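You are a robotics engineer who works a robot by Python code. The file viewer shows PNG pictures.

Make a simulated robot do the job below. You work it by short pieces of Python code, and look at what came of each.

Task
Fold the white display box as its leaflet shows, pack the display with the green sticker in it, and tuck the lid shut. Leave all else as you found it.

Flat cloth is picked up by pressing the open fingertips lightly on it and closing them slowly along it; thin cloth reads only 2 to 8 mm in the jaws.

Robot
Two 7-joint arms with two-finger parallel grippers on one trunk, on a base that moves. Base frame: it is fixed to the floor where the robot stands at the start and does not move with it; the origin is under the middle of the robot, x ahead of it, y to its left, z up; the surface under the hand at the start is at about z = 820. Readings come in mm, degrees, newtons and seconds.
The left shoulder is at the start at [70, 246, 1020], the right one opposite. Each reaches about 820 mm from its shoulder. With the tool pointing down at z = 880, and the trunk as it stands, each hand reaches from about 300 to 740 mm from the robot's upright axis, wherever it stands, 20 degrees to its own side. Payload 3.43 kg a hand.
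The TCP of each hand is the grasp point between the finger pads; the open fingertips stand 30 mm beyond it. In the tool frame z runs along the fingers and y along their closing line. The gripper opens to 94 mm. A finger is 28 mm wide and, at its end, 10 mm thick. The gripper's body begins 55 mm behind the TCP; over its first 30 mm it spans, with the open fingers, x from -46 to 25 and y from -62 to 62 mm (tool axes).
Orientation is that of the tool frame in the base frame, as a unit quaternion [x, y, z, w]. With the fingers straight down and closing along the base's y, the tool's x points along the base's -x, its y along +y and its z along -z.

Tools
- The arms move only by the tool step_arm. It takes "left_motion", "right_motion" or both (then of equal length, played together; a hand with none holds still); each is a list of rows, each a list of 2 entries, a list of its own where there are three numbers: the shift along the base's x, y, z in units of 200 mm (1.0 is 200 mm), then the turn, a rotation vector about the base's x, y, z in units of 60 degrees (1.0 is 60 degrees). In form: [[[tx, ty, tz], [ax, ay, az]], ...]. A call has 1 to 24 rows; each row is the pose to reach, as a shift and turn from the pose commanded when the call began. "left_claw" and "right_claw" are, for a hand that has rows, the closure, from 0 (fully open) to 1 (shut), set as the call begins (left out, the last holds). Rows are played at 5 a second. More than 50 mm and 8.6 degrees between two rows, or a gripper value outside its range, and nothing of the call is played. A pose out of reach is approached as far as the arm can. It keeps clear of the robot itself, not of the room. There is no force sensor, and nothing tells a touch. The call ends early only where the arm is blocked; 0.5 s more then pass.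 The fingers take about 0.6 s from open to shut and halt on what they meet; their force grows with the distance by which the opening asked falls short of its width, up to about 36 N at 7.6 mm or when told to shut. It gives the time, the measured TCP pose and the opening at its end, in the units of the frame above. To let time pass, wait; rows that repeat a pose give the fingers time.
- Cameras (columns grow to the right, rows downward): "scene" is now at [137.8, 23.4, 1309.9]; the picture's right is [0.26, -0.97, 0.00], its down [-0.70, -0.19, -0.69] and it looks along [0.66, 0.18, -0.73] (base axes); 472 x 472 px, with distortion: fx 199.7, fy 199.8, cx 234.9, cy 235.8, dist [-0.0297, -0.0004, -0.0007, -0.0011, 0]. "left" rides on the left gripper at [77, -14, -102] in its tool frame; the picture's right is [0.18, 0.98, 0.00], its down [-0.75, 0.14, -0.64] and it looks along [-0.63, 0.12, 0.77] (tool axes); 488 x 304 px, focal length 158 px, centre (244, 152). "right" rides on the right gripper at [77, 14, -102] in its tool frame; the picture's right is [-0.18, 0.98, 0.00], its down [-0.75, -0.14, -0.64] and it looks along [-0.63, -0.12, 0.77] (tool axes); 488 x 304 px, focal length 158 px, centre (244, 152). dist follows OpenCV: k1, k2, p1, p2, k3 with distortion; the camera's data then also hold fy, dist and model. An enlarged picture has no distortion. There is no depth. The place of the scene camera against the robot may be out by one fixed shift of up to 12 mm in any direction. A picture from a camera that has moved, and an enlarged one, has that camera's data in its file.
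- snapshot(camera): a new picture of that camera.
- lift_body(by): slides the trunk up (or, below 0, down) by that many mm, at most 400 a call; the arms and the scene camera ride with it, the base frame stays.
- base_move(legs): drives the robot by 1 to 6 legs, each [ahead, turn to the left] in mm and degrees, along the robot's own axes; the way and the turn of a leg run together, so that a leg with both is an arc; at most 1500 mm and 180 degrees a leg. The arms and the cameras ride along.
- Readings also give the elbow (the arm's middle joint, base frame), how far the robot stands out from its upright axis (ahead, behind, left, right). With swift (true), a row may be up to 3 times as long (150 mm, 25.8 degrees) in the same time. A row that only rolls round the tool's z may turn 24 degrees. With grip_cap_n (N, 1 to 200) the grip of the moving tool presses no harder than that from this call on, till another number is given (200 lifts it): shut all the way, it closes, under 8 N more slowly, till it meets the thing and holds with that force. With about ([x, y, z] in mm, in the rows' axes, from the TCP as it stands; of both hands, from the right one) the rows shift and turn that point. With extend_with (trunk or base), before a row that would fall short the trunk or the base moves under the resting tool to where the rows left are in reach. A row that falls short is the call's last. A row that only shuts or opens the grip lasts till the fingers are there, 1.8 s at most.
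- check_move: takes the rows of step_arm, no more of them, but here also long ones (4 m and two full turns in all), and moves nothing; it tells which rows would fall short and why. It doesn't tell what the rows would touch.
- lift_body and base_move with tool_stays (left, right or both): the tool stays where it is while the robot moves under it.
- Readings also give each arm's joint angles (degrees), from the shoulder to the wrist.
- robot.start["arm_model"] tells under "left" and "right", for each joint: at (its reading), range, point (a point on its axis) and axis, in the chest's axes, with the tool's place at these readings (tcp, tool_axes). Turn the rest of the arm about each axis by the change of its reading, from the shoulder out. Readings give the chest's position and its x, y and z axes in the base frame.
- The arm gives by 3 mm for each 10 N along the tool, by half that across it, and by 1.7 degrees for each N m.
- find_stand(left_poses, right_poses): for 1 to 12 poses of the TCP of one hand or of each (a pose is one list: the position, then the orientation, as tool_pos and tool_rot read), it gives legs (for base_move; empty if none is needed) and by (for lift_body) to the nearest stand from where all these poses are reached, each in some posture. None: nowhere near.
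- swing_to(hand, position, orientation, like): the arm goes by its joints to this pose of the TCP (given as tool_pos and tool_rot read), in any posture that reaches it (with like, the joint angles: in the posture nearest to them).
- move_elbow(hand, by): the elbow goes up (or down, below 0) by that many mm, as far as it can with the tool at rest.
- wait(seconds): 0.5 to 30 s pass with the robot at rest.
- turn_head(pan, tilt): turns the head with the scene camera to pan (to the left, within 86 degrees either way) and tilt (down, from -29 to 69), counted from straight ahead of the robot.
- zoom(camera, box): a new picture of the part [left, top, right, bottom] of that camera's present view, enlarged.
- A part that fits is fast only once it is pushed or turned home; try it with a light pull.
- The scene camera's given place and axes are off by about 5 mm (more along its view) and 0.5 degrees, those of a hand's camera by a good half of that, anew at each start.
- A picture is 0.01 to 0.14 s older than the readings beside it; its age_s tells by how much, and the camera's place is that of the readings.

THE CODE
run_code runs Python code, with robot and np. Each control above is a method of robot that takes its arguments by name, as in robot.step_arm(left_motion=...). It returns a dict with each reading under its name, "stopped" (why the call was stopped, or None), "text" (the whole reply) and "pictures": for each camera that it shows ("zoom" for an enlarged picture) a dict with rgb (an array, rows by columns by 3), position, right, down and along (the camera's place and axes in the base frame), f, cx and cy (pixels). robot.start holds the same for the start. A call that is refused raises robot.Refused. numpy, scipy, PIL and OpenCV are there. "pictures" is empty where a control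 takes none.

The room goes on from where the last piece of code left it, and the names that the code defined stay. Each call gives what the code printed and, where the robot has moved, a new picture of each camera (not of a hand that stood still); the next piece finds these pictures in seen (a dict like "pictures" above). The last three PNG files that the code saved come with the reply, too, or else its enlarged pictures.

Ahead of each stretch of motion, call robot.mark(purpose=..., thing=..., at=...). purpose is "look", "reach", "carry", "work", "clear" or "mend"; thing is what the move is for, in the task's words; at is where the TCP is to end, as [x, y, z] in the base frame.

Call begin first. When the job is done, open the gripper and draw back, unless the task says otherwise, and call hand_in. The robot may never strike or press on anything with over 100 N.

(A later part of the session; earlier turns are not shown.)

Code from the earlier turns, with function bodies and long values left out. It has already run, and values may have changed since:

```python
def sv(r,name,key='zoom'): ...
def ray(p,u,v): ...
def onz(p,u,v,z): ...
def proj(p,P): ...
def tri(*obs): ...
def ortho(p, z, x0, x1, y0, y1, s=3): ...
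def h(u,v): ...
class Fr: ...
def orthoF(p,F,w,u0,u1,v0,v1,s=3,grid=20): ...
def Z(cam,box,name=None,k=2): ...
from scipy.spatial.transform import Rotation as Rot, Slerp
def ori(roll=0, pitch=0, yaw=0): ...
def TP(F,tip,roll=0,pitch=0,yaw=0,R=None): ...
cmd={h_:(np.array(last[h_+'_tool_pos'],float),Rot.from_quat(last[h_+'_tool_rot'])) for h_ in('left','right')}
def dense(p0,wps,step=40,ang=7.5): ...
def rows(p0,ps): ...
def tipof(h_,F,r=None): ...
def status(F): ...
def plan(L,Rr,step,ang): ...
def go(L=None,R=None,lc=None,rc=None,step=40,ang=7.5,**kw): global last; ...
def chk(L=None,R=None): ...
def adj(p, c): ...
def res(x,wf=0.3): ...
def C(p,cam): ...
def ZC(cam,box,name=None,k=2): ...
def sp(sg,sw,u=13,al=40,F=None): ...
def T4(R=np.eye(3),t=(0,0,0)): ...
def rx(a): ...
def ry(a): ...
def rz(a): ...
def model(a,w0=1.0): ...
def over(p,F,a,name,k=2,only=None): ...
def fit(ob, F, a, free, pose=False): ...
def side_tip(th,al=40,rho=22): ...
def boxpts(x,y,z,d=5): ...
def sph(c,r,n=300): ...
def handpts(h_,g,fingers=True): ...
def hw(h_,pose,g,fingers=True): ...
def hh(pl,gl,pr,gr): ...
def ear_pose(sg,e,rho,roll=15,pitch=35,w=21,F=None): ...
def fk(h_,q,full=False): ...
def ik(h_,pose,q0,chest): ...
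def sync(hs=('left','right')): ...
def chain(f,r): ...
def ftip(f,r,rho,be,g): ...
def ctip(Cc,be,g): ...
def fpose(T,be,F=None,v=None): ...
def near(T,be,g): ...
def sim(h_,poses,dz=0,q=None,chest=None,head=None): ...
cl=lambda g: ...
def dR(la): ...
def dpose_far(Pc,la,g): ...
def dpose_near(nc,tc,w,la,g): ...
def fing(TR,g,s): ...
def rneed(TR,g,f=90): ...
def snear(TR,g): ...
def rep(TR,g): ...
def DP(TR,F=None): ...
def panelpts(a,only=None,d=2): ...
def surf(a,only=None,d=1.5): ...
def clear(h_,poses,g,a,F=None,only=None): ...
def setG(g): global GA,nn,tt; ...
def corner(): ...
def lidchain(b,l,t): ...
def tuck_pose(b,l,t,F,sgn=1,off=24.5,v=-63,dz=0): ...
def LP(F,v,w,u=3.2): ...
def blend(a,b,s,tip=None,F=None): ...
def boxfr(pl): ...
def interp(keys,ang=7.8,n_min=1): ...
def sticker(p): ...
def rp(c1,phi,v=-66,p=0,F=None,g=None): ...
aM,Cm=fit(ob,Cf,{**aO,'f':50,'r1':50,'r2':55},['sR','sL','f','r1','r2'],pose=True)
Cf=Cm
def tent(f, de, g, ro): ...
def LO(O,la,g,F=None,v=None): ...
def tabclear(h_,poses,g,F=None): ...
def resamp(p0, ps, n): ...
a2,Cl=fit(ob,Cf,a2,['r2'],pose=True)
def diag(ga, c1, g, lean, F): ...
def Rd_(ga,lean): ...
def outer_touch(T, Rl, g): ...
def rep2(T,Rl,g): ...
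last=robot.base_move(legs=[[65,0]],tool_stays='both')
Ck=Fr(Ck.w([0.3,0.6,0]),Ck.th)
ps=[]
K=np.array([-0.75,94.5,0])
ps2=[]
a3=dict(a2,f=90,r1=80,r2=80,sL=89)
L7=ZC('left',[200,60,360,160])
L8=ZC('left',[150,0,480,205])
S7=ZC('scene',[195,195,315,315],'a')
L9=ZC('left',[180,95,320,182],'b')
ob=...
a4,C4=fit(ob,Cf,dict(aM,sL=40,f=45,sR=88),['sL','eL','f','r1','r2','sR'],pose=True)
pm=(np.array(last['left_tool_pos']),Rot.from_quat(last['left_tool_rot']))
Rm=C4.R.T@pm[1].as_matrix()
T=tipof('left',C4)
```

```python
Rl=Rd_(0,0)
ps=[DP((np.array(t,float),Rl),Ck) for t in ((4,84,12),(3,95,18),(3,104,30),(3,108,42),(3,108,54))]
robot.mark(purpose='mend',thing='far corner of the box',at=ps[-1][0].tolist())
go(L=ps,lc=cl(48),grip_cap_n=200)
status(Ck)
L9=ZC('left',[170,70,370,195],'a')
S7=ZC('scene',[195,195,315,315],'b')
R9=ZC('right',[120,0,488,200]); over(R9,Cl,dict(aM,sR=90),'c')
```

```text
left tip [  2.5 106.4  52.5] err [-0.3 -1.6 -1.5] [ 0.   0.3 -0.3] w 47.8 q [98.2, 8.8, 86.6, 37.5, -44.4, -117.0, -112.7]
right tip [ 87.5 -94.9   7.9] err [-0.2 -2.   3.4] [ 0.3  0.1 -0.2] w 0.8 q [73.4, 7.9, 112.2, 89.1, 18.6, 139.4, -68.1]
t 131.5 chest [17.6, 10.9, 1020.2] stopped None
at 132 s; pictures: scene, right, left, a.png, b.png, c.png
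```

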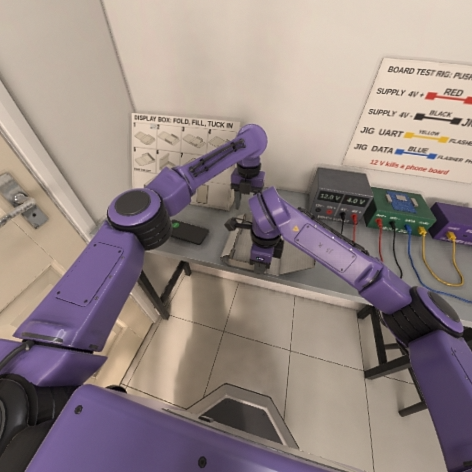

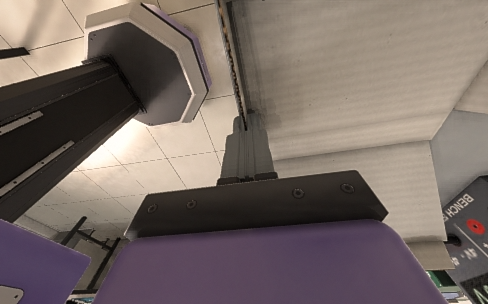

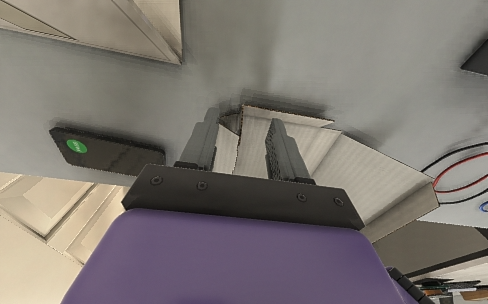

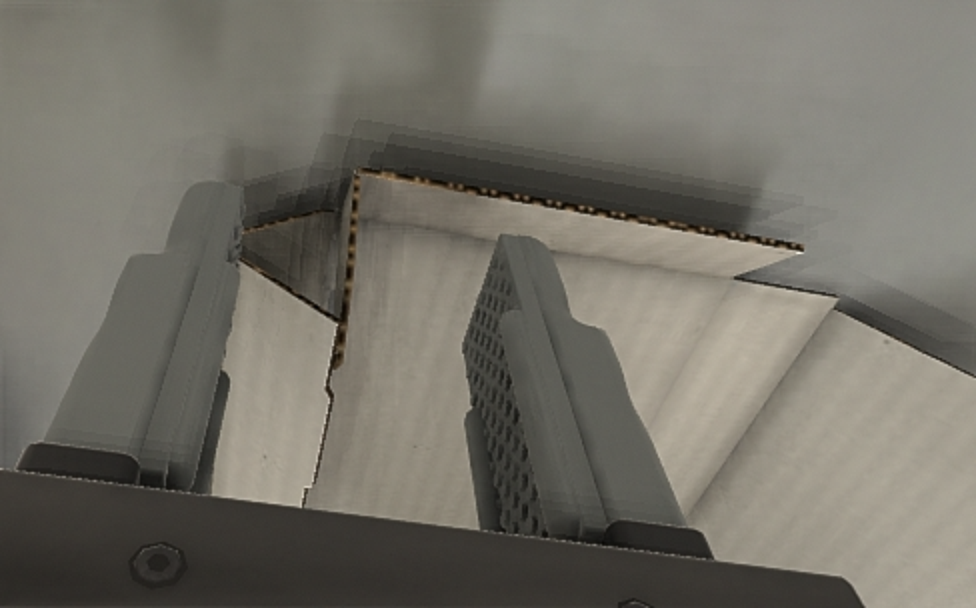

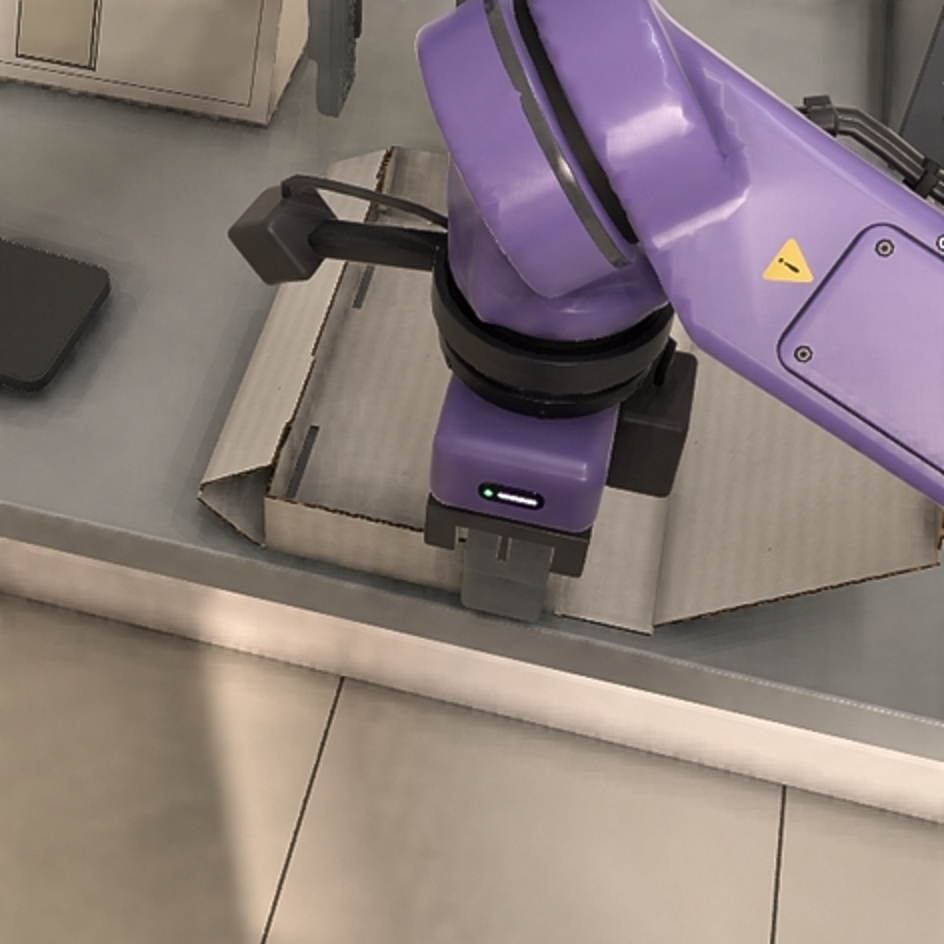

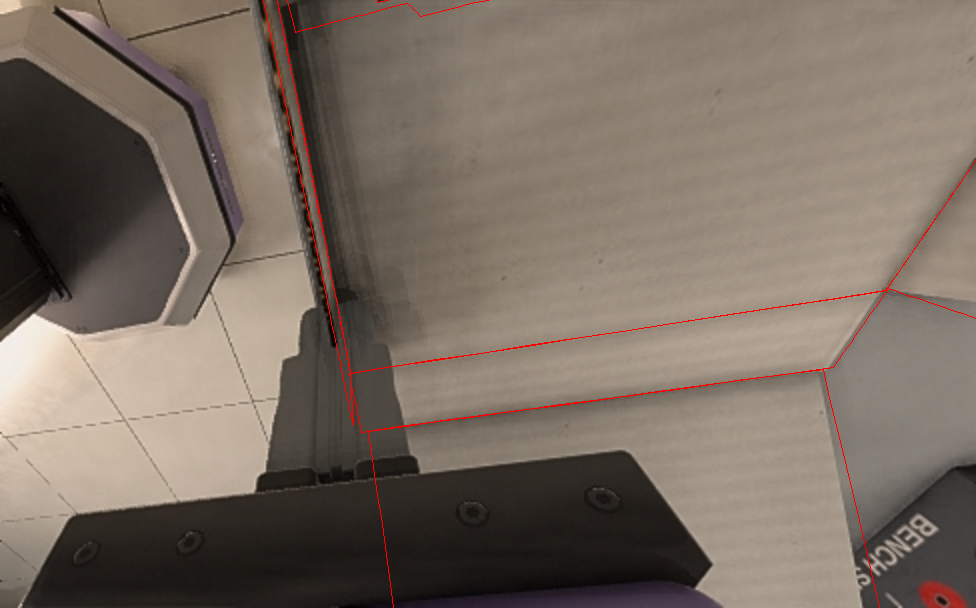

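```python
La=ZC('left',[215,95,275,160],'a')
ob=[(L9,'sideL',1,(358,172)),(L9,'sideL',2,(803,248)),(L9,'sideL',3,(735,278)),(L9,'back',2,(838,296)),(L9,'inner',10,(336,320)),(L9,'inner',9,(325,385)),(L9,'inner',7,(316,484)),(L9,'earL',2,(338,362)),
(S7,'front',1,(199,497)),(S7,'front',0,(262,546)),(S7,'sideR',1,(268,497)),(S7,'back',1,(652,632)),(S7,'inner',1,(272,465)),(S7,'inner',0,(202,486))]
a4,C4=fit(ob,Cf,dict(aM,sL=60,f=45,sR=90,eL=90),['sL','eL','f','r1','r2'],pose=True)
over(L9,C4,a4,'b'); Sb=ZC('scene',[212,240,252,280]); over(Sb,C4,a4,'c')
print({k:v.round(0).tolist() for k,v in model(a4).items() if k in('earL','inner','front','earR')})
```

```text
{'sL': 45.7, 'eL': 92.9, 'f': 41.3, 'r1': 63.4, 'r2': 42.1, 'du': 1.3, 'dv': 1.0, 'dth': -0.1} res mm [0.2, -0.2, 0.6, 0.9, -2.9, 0.8, -0.4, 0.7, 0.3, 0.1, -0.1, 0.2, -0.8, -0.9, 0.1, -0.9, 0.1, -0.1, 1.4, -0.0, 0.1, -1.6, 1.0, 0.3, 0.1, -0.1, 0.7, -0.5]
{'earR': [[2.0, -94.0, 3.0], [-6.0, -53.0, 4.0], [-6.0, -53.0, 22.0], [-2.0, -73.0, 32.0], [2.0, -94.0, 32.0]], 'earL': [[2.0, 95.0, 3.0], [4.0, 66.0, 31.0], [4.0, 79.0, 45.0], [3.0, 100.0, 38.0], [2.0, 115.0, 23.0]], 'front': [[0.0, -94.0, 1.0], [-25.0, -94.0, 23.0], [-25.0, 94.0, 23.0], [0.0, 94.0, 1.0]], 'inner': [[-24.0, -91.0, 27.0], [2.0, -88.0, 43.0], [2.0, -69.0, 43.0], [4.0, -67.0, 45.0], [4.0, -37.0, 45.0], [2.0, -35.0, 43.0], [2.0, 35.0, 43.0], [4.0, 37.0, 45.0], [4.0, 67.0, 45.0], [2.0, 69.0, 43.0], [2.0, 88.0, 43.0], [-24.0, 91.0, 27.0]]}
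at 132 s; pictures: a.png, b.png, c.png
```

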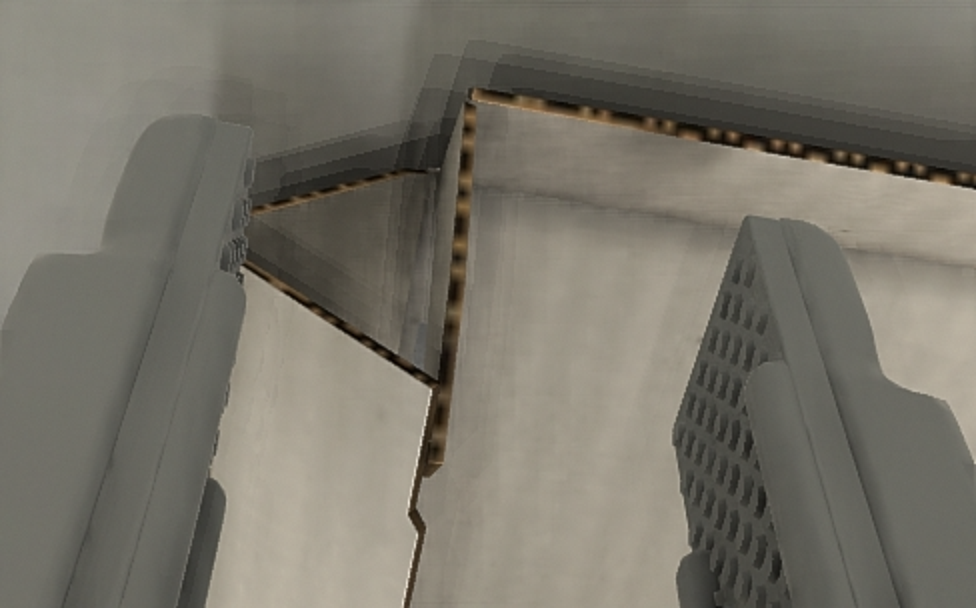

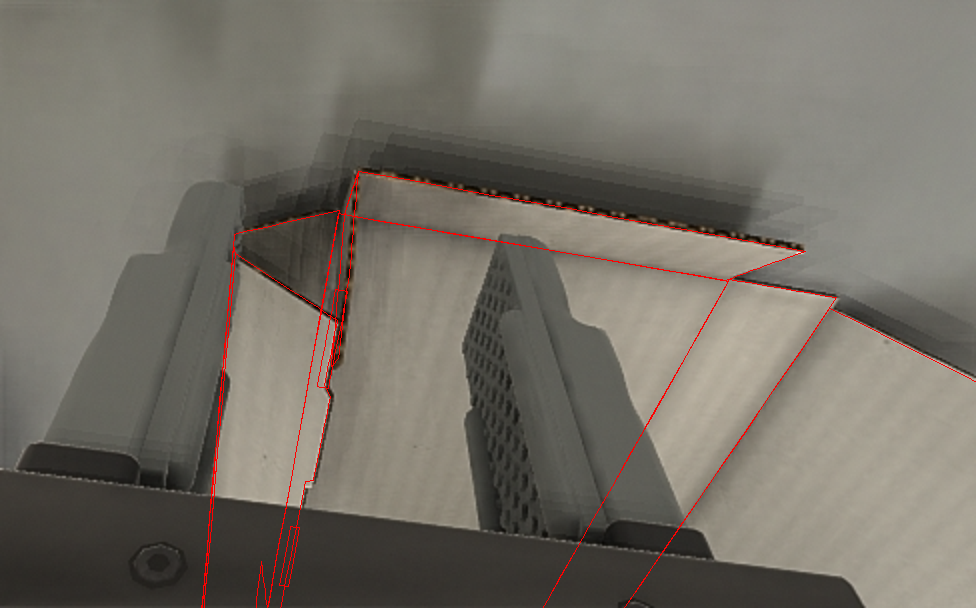

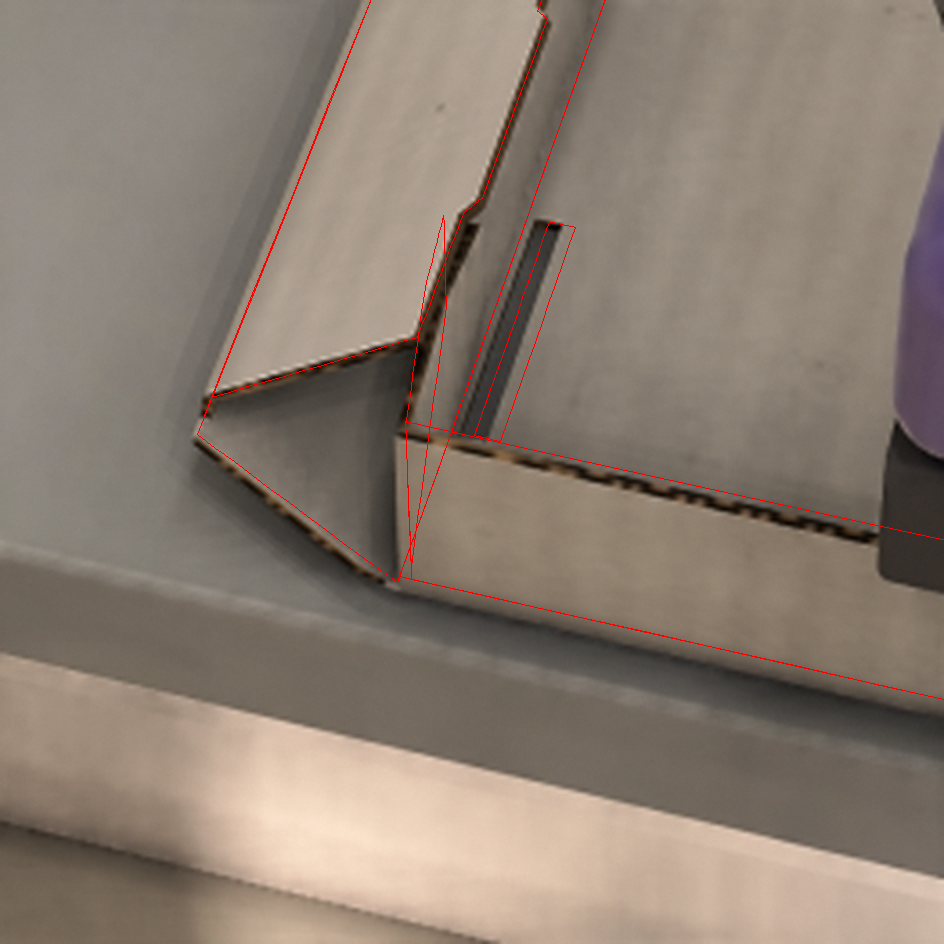

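```python
Cf=Fr(Cf.w([0.6,0,0]),Cf.th)
a4.update(sR=80,eR=90,b=0,l=44,t=56)
for pit,v in ((0,93.5),(-12,93.5),(-20,93.5),(-26,93.5),(-20,80)):
    p=TP(Cf,[88,v,4+14*np.sin(np.radians(-pit))],0,pit); print(pit,v,clear('right',[p],2,a4,Cf,only=('lid','tuck')))
    chk(R=[TP(Cf,[88,0,60]),p])
pl=last['left_tool_pos']
print(Cf.l(np.array(last['chest position'])))
```

```text
0 93.5 [43.0]
right hand would fall short: row 2 (row 2: the arm would meet the other arm; short by 46.0 mm and 0.0 degrees; no clear posture reaches the last pose from here; it does with the base 100.0 mm ahead and 0.0 to the left; it does with the tool turned by [26.0, -16.0, 0.0] degrees about the base axes; with extend_with the robot looks for a place from which the rows are in reach)
-12 93.5 [43.0]
every row is in reach
-20 93.5 [42.0]
every row is in reach
-26 93.5 [31.0]
every row is in reach
-20 80 [42.0]
every row is in reach
[ 134.76209062 -555.67873317  199.2       ]
at 132 s; pictures: scene
```

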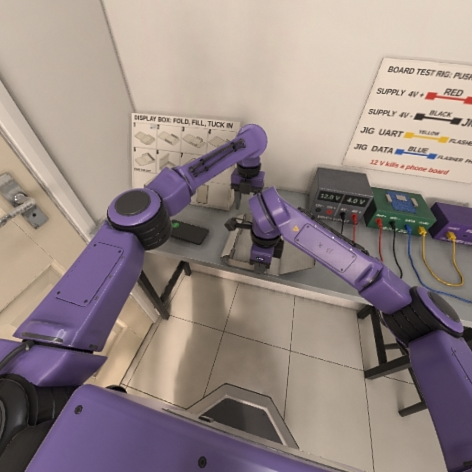

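```python
V0=-52
PIT=-22
RH=TP(Cf,[85,96.5,9.5],0,PIT)
Rw=[cmd['right'],TP(Cf,[90,-90,28],0,-4),TP(Cf,[90,-75,52],0,-11),TP(Cf,[92,-35,62],0,-18),TP(Cf,[94,10,62],0,PIT),TP(Cf,[95,52,60],0,PIT),TP(Cf,[97,85,54],0,PIT),TP(Cf,[95,96.5,36],0,PIT),TP(Cf,[89,96.5,20],0,PIT),RH]
Lw=[LO((-45,58),7,30,v=100),LO((-65,58),14,30,v=85),LO((-72,56),21,30,v=60),LO((-72,54),28,30,v=30),LO((-70,51),35,30,v=0),LO((-66,48),41,30,v=-25),LO((-62,45),46,30,v=-42),LO((-57,41),50,30,v=-50),LO((-53,38),52,30),LO((-50,35),53,30)]
print([hh(a,40,b,58) for a,b in zip(Lw,Rw)])
print(clear('right',Rw,58,a4,Cf),clear('left',Lw,30,a4,Cf),tabclear('left',Lw,30))
chk(L=Lw,R=Rw)
sim('right',Rw[::3]);
```

```text
[np.float64(110.0), np.float64(110.0), np.float64(105.0), np.float64(102.0), np.float64(115.0), np.float64(117.0), np.float64(138.0), np.float64(148.0), np.float64(145.0), np.float64(142.0)]
[4.0, 20.0, 18.0, 36.0, 54.0, 40.0, 25.0, 12.0, 10.0, 4.0] [21.0, 36.0, 43.0, 46.0, 47.0, 45.0, 43.0, 36.0, 31.0, 28.0] [57.0, 56.0, 52.0, 49.0, 45.0, 41.0, 38.0, 33.0, 30.0, 27.0]
every row is in reach
[ 73.   8. 112.  89.  19. 139. -68.] 0.0 elb [ 351. -260.  -72.] wr [465.  41.  25.]
[ 70.  10. 128.  84.  25. 130. -74.] 0.0 elb [ 348. -274.  -82.] wr [520. -30.  72.]
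[ 81.  -3. 132.  41.  29. 117. -92.] 0.0 elb [ 357. -210.  -27.] wr [640. -51.  59.]
[ 80.  -8. 132.  30.  31. 109. -93.] 0.0 elb [ 353. -185.  -30.] wr [652. -39.  14.]
at 132 s; pictures: scene
```

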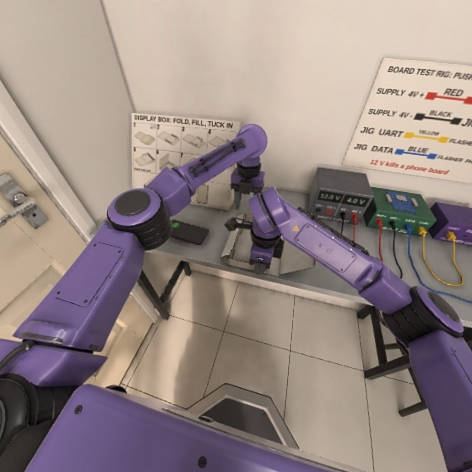

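```python
lf=[Cf.l(onz(S7,*h(*q),821)) for q in ((268,125),(0,92))]; print(np.round(lf))
Lw=[LO((-24,57),4,30,v=88),LO((-36,59),11,30,v=58),LO((-52,57),19,30,v=28),LO((-64,54),27,30,v=0),LO((-68,51),35,30,v=-24),LO((-66,48),41,30,v=-40),LO((-62,45),46,30,v=-48),LO((-57,41),50,30,v=-51),LO((-53,38),52,30),LO((-50,35),53,30)]
for p in Lw[:5]:
    P=Cf.l(hw('left',p,40)); m=P[:,0]<lf[0][0]+15; print(P[m,1].max().round() if m.any() else None,end=' ')
print([hh(a,40,b,58) for a,b in zip(Lw,Rw)],clear('left',Lw,30,a4,Cf))
robot.mark(purpose='mend',thing='far side wall of the box',at=RH[0].tolist())
go(L=Lw,R=Rw,lc=cl(30),rc=cl(58),step=49.5,ang=8.55)
status(Cf)
R5=ZC('right',[120,0,380,162]);over(R5,Cf,a4,'b')
L5=ZC('left',[150,0,410,162]);over(L5,Cf,a4,'a')
S5=ZC('scene',[195,195,315,315]);over(S5,Cf,a4,'c')
```

```text
[[ -68.  143.    0.]
 [-203.  133.    0.]]
183.0 164.0 134.0 106.0 82.0 [np.float64(96.0), np.float64(70.0), np.float64(66.0), np.float64(90.0), np.float64(113.0), np.float64(121.0), np.float64(141.0), np.float64(149.0), np.float64(145.0), np.float64(142.0)] [15.0, 22.0, 31.0, 41.0, 46.0, 45.0, 43.0, 36.0, 31.0, 28.0]
left tip [-42.  -53.7  47.7] err [-0.9 -1.7  0.9] [ 0.2  0.4 -0.1] w 30.0 q [74.5, 67.5, 105.8, 100.5, -25.9, -79.0, -135.2]
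right tip [86.  94.  11.8] err [ 1.1 -2.5  2.3] [ 0.1  0.2 -0.2] w 57.9 q [81.6, -6.0, 124.4, 31.7, 40.0, 106.7, -90.3]
t 134.1 chest [18.4, 9.7, 1018.3] stopped None
at 134 s; pictures: scene, right, left, b.png, a.png, c.png
```

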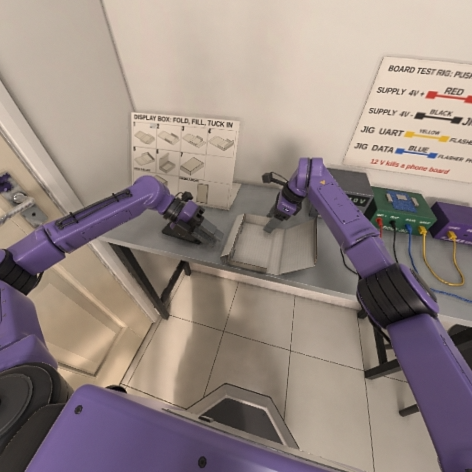

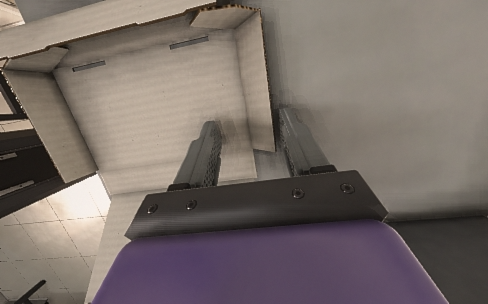

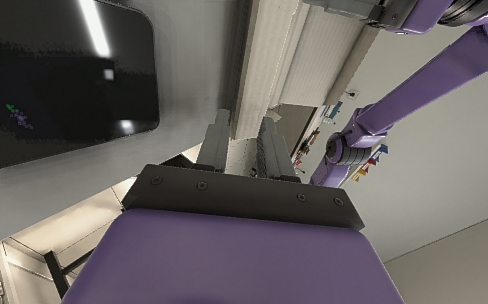

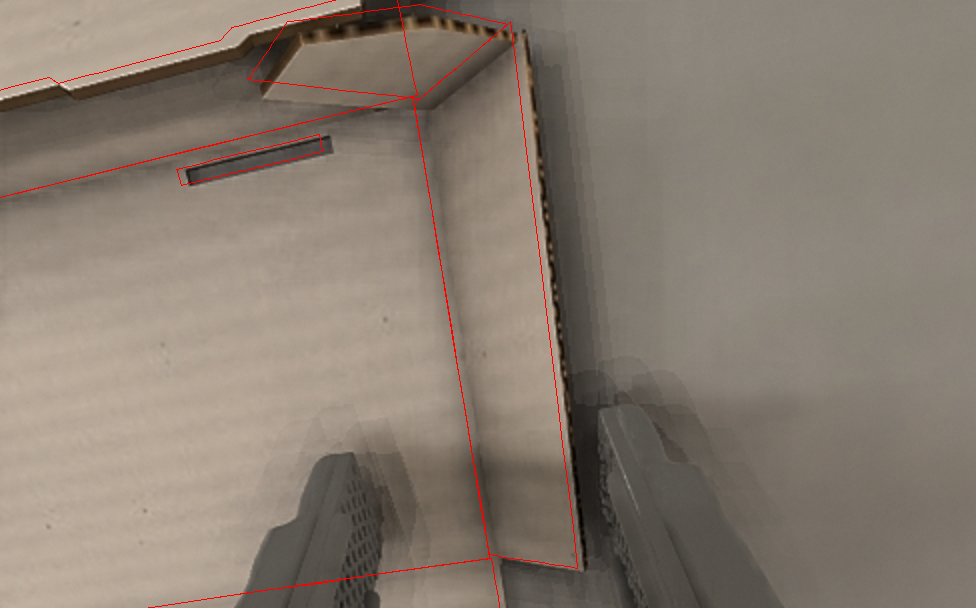

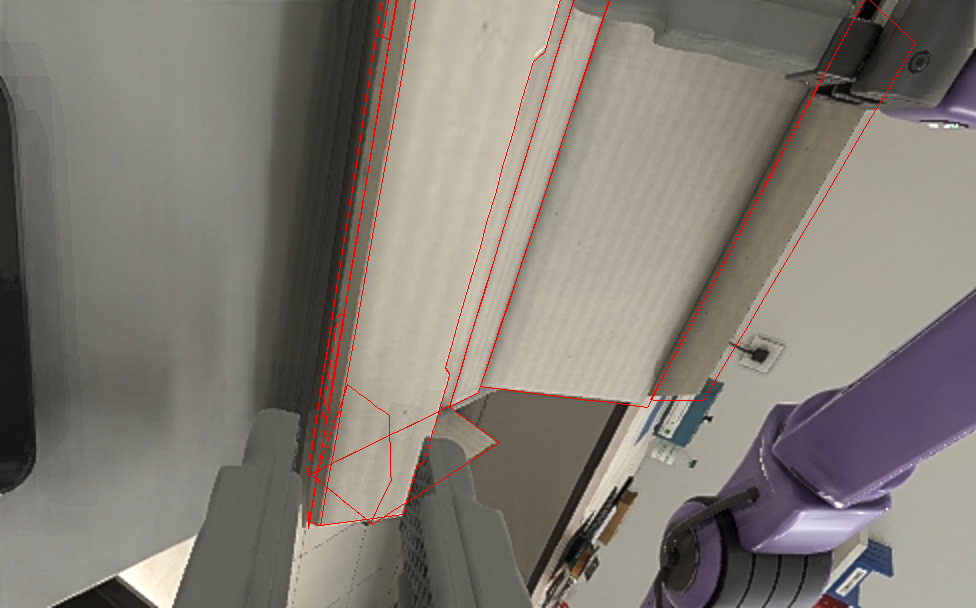

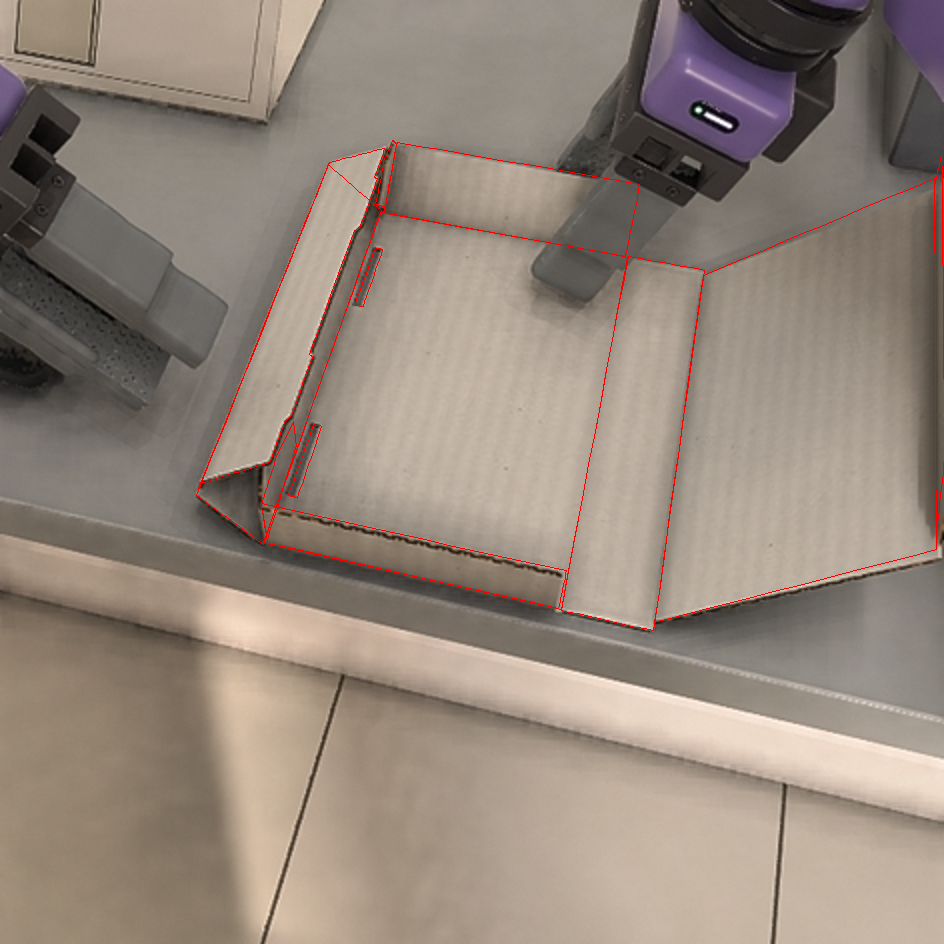

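```python
RH=TP(Cf,[85,99.5,8],0,PIT)
go(R=[RH,RH],rc=1,grip_cap_n=200)
status(Cf)
a5=dict(a4,sL=90,sR=76,eL=88)
R5=ZC('right',[0,0,320,200]);over(R5,Cf,a5,'b')
S5=ZC('scene',[212,208,282,278]);over(S5,Cf,a5,'c')
L5=ZC('left',[150,0,410,162]);over(L5,Cf,a5,'a')
```

```text
left tip [-43.  -54.9  47.1] err [-1.9 -2.9  0.3] [ 0.2  0.4 -0.1] w 30.0 q [74.5, 67.5, 105.8, 100.5, -26.0, -79.0, -135.2]
right tip [84.9 95.3 15.3] err [ 0.  -4.2  7.2] [0.  0.3 0. ] w 0.8 q [82.8, -7.2, 124.5, 28.8, 40.4, 106.5, -91.6]
t 134.9 chest [16.9, 10.5, 1019.7] stopped None
at 135 s; pictures: scene, right, b.png, c.png, a.png
```

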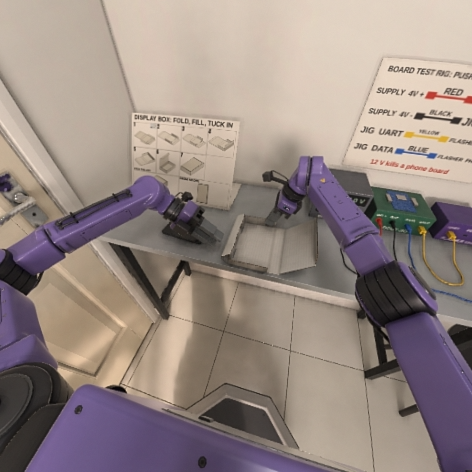

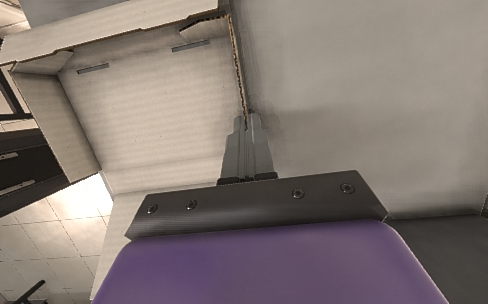

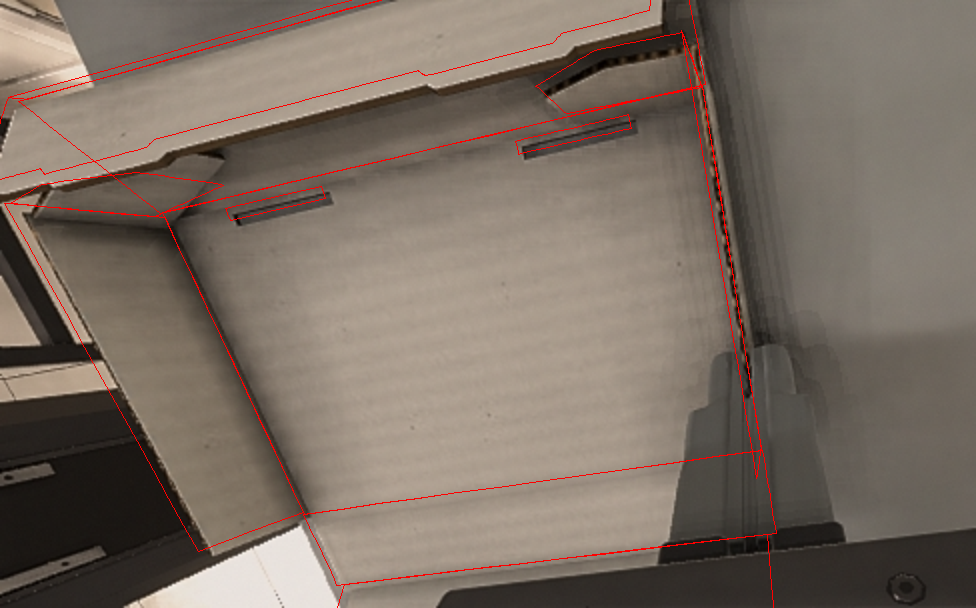

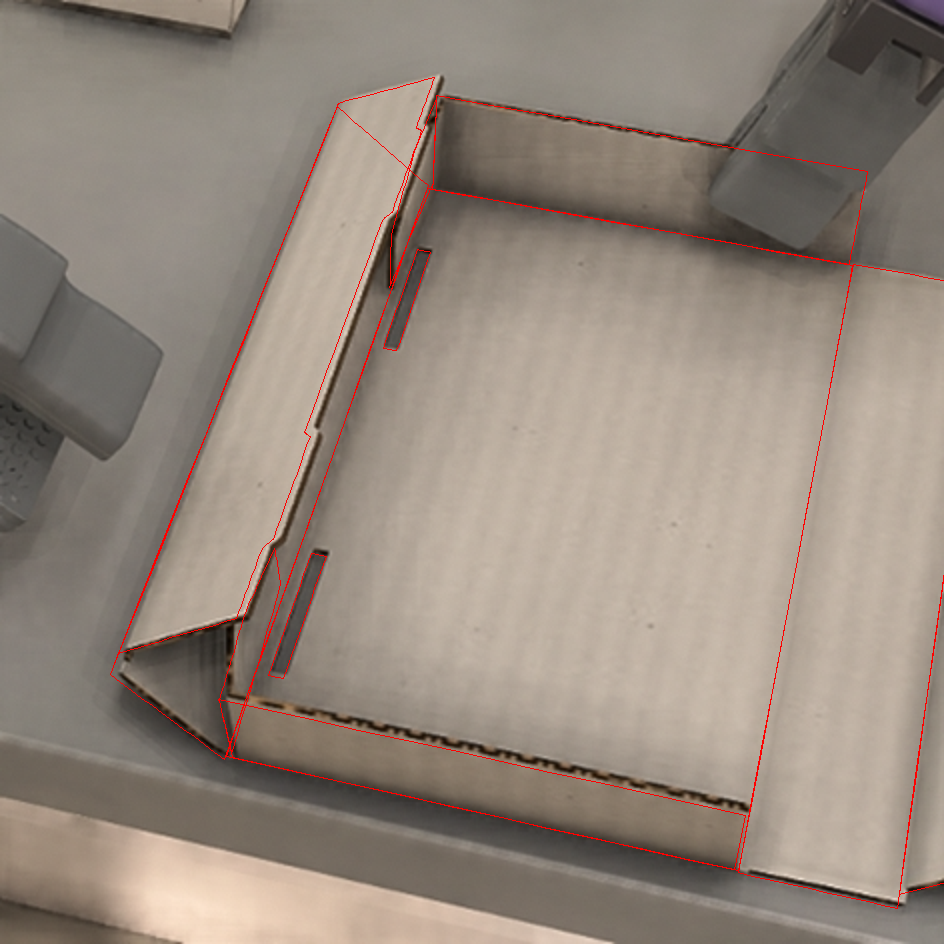

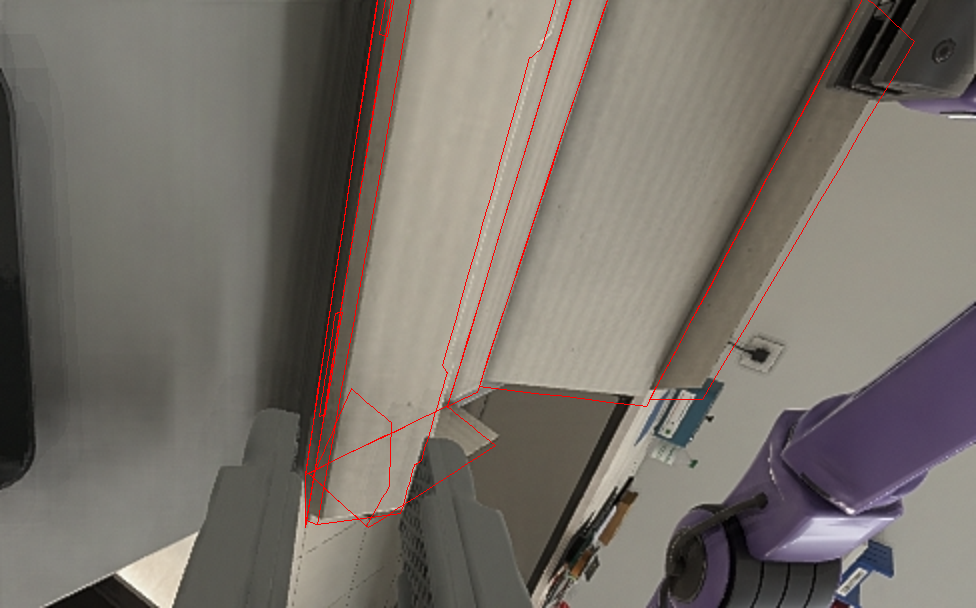

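```python
ob=[(S5,'front',1,(120,675)),(S5,'front',0,(232,756)),(S5,'sideR',1,(229,696)),(S5,'sideR',2,(749,806)),(S5,'back',1,(905,903)),(S5,'inner',1,(247,618)),(S5,'inner',0,(127,651)),(S5,'inner',10,(441,76)),(S5,'inner',11,(338,102)),(S5,'slotR',2,(283,677)),(S5,'slotL',2,(431,250))]
a5,C5=fit(ob,Cf,a5,['sR','f','r1','r2'],pose=True)
Lz=ZC('left',[220,85,300,150]); over(Lz,C5,a5,'a')
def mir(ga,lean=0): return rx(lean)@rz(ga)@ori(0,0,-90)
def outer_touchN(T,Rl,g):
    P=fing((T,Rl),g,-1); m=(P[:,1]>-94.5)&(P[:,2]<33.3); return -0.75-P[m,0].max()
def repN(T,Rl,g):
    Mm=np.diag([1,-1,1.]); R2=Mm@Rl@np.diag([-1,1,1.]); rep2(Mm@T,R2,g)
pathA=[]
for k in ((45,-28,30,27),(52,-18,30,27),(58,-11,30,27),(64,-5,30,27),(71,1,30,27),(78,8,30,26.5),(85,16,30,26),(90,23,30,25)):
    O,la,rho,r,ear=tent(*k); print(k,O.round(1),round(la,1),'rho',round(rho,1),'r',r,np.round(ear,1)); pathA.append(dpose_near(O[0],V0-(0 if k[0]<70 else (k[0]-70)*0.9),O[1],la,30))
for ga,v2,w1 in ((6,-89,23),(14,-92,22),(22,-92.5,21),(30,-92.5,20)):
    Rl=mir(ga); T=np.array([20,v2,w1])+13*Rl[:,0]-15*Rl[:,1]; T[0]+=outer_touchN(T,Rl,30); print(ga,end=' '); repN(T,Rl,30); pathA.append((T,Rl))
print(Cf.l(np.array(last['left_tool_pos']))-Cf.l(cmd['left'][0]))
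```

```text
{'sR': 77.3, 'f': 43.2, 'r1': 62.9, 'r2': 42.5, 'du': 0.3, 'dv': 0.6, 'dth': 0.4} res mm [-0.4, -0.5, -0.4, 0.5, -0.7, -0.3, 0.8, 0.2, -0.4, -0.1, 0.2, 0.1, -0.1, 0.1, -0.6, 0.2, 0.5, -0.5, 1.2, 0.1, -0.1, 0.1]
(45, -28, 30, 27) [-19.6  19.2] 47.3 rho 27.0 r 107 [39.1 40.2 41.3]
(52, -18, 30, 27) [-17.2  21.4] 37.3 rho 27.4 r 110 [35.9 36.5 37.2]
(58, -11, 30, 27) [-14.9  23.1] 30.3 rho 27.5 r 111 [34.6 35.  35.4]
(64, -5, 30, 27) [-12.5  24.5] 24.3 rho 27.5 r 111 [34.1 34.3 34.4]
(71, 1, 30, 27) [-9.5 25.9] 18.3 rho 27.4 r 110 [34.1 34.1 34.1]
(78, 8, 30, 26.5) [-6.2 26.4] 12.3 rho 27.4 r 110 [34.5 34.2 33.9]
(85, 16, 30, 26) [-3.  26.4] 5.2 rho 27.5 r 111 [35.3 34.7 34.2]
(90, 23, 30, 25) [-0.8 25.6] 0.0 rho 27.8 r 113 [36.4 35.6 34.7]
6 T [12.8 77.6 23. ] c1 [26.4 63.1 23. ] c2 [29.1 89.  23. ] o1 [-3.5 66.3 23. ] r (np.float64(120.0), np.float64(26.0)) s,f (None, np.float64(90.0))
14 T [11.8 83.  22. ] c1 [23.3 66.8 22. ] c2 [29.5 92.  22. ] o1 [-5.8 74.  22. ] r (np.float64(126.0), np.float64(24.0)) s,f (None, np.float64(90.0))
22 T [12.2 86.1 21. ] c1 [21.3 68.4 21. ] c2 [31.  92.5 21. ] o1 [-6.5 79.6 21. ] r (np.float64(130.0), np.float64(23.0)) s,f (np.float64(80.0), np.float64(90.0))
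30 T [13.5 88.7 20. ] c1 [20. 70. 20.] c2 [33.  92.5 20. ] o1 [-6. 85. 20.] r (np.float64(134.0), np.float64(22.0)) s,f (np.float64(83.0), np.float64(90.0))
[-1.91832817 -2.92199869  0.26601665]
at 135 s; pictures: a.png
```

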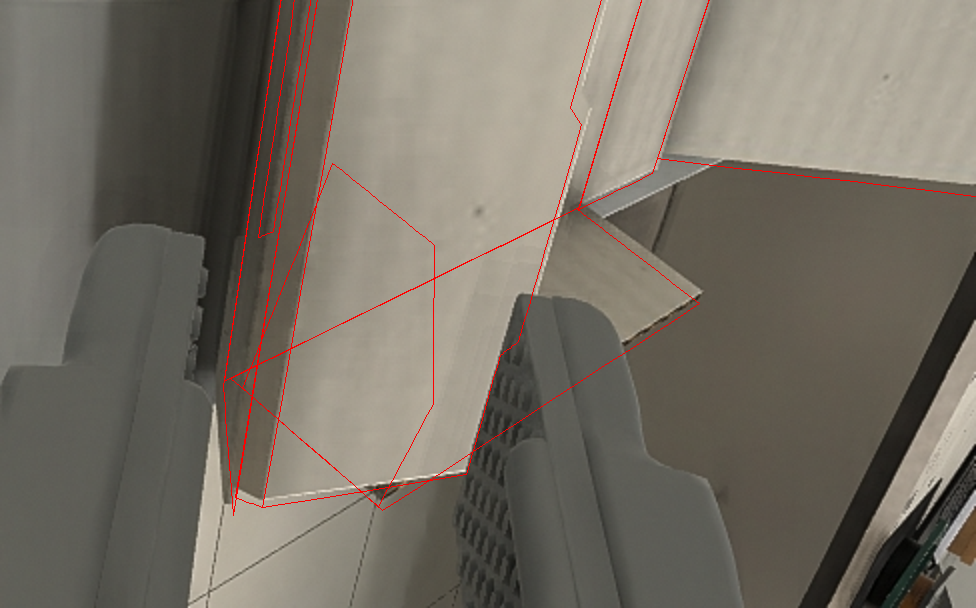

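```python
Ck=Fr(C5.w([1.5,3.4,0]),C5.th)
pre=[dpose_near(u,V0,w,la,30) for u,w,la in ((-37,26.5,52),(-27.5,20,51),(-22.5,18.3,49))]
ps=[DP(p,Ck) for p in pre+pathA[:8]]
ps[3]=DP(dpose_near(-19.6,V0,19.2,45.5,30),Ck)
print([hh(p,30,cmd['right'],1) for p in ps],tabclear('left',ps,30))
robot.mark(purpose='mend',thing='front wall of the box',at=ps[-1][0].tolist())
go(L=ps,ang=8.5)
status(Ck)
a6=dict(a5,f=90,r1=52,r2=61,sR=82,eR=90,eL=90)
Lz=ZC('left',[205,85,305,165]); over(Lz,C5,a6,'a')
R5=ZC('right',[0,0,260,162]);over(R5,C5,a6,'b')
S5=ZC('scene',[205,225,265,285],'c')
```

```text
[np.float64(137.0), np.float64(132.0), np.float64(128.0), np.float64(125.0), np.float64(122.0), np.float64(117.0), np.float64(104.0), np.float64(90.0), np.float64(80.0), np.float64(71.0), np.float64(66.0)] [19.0, 12.0, 11.0, 12.0, 15.0, 18.0, 20.0, 23.0, 24.0, 26.0, 26.0]
left tip [ 12.4 -71.1  29.3] err [-1.9 -1.3  3.7] [ 0.5 -0.   0.2] w 30.5 q [101.8, 38.4, 84.4, 101.8, -46.0, -109.0, -81.7]
right tip [83.7 90.1 15.4] err [-0.1 -4.6  7.3] [-0.   0.4  0.4] w 0.8 q [83.0, -7.3, 124.5, 28.5, 40.5, 106.7, -92.1]
t 137.7 chest [17.0, 10.7, 1016.6] stopped None
at 138 s; pictures: scene, left, a.png, b.png, c.png
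```

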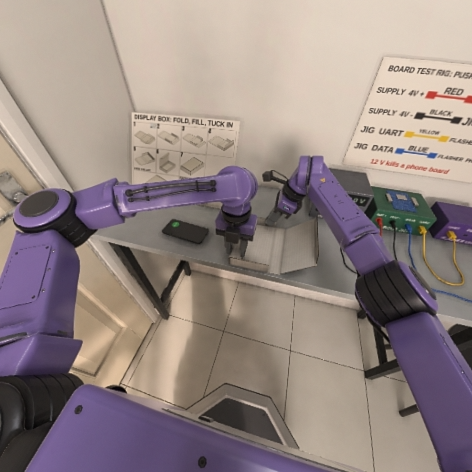

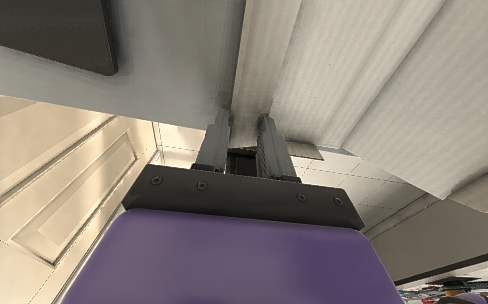

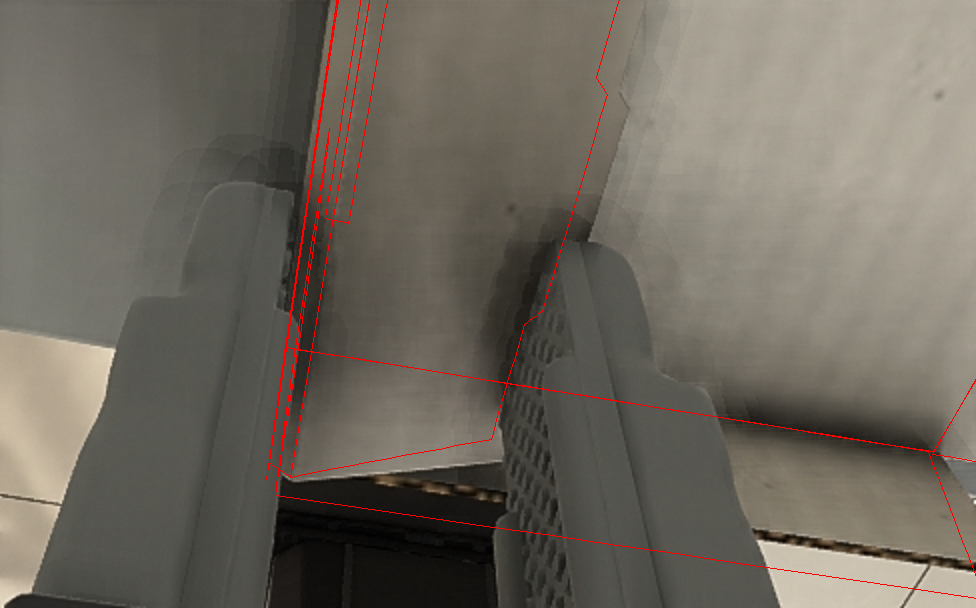

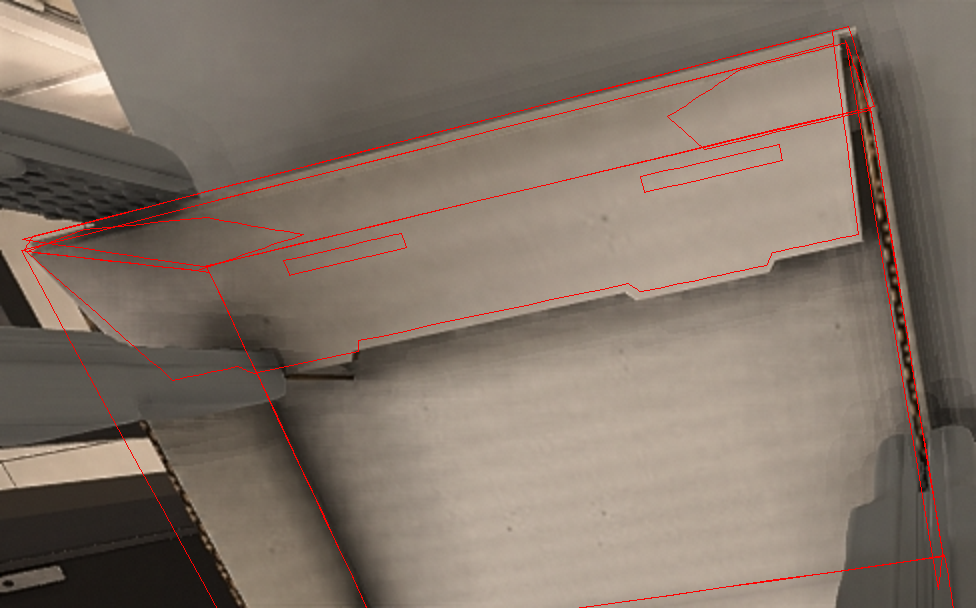

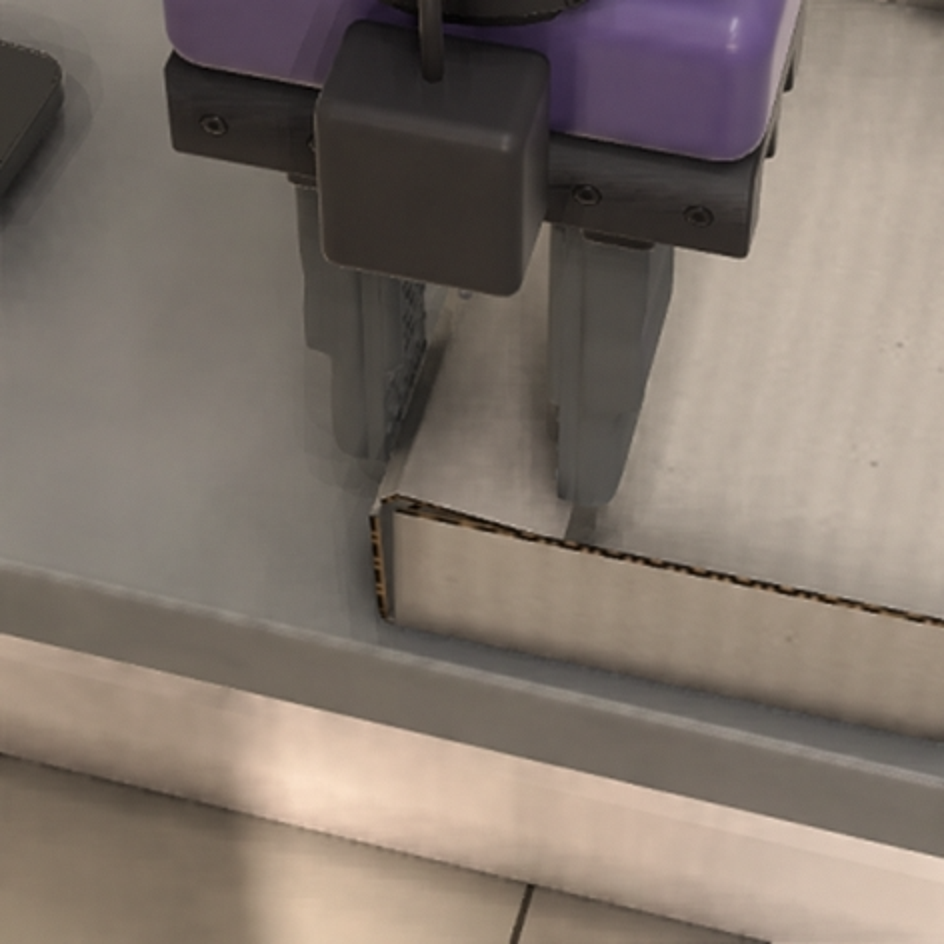

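```python
ps=[]
for k in ((90,12,30,26),(89,3,30,26.5)):
    O,la,rho,r,ear=tent(*k); print(k,O.round(1),round(la,1),'rho',round(rho,1)); ps.append(DP(dpose_near(O[0],-72,O[1],la,30),Ck))
robot.mark(purpose='mend',thing='inner front wall of the box',at=ps[-1][0].tolist())
go(L=ps,ang=8.5)
status(Ck)
a6=dict(a5,f=89,r1=50,r2=56,sR=82,eR=90,eL=90)
Lz=ZC('left',[205,85,305,165]); over(Lz,C5,a6,'a')
R5=ZC('right',[0,0,260,162]);over(R5,C5,a6,'b')
S5=ZC('scene',[212,240,252,280],'c')
```

```text
(90, 12, 30, 26) [-0.8 26.6] 9.2 rho 26.2
(89, 3, 30, 26.5) [-1.2 27.1] 16.9 rho 25.2
left tip [ 11.1 -75.6  30.8] err [-1.8 -3.8 -0.6] [0.3 0.3 0. ] w 30.1 q [95.2, 49.4, 91.1, 106.3, -47.5, -95.7, -94.4]
right tip [83.6 90.2 15.3] err [-0.1 -4.6  7.2] [0.1 0.5 0.3] w 0.8 q [82.9, -7.3, 124.5, 28.6, 40.5, 106.7, -92.2]
t 138.9 chest [16.9, 10.9, 1016.6] stopped None
at 139 s; pictures: scene, left, a.png, b.png, c.png
```

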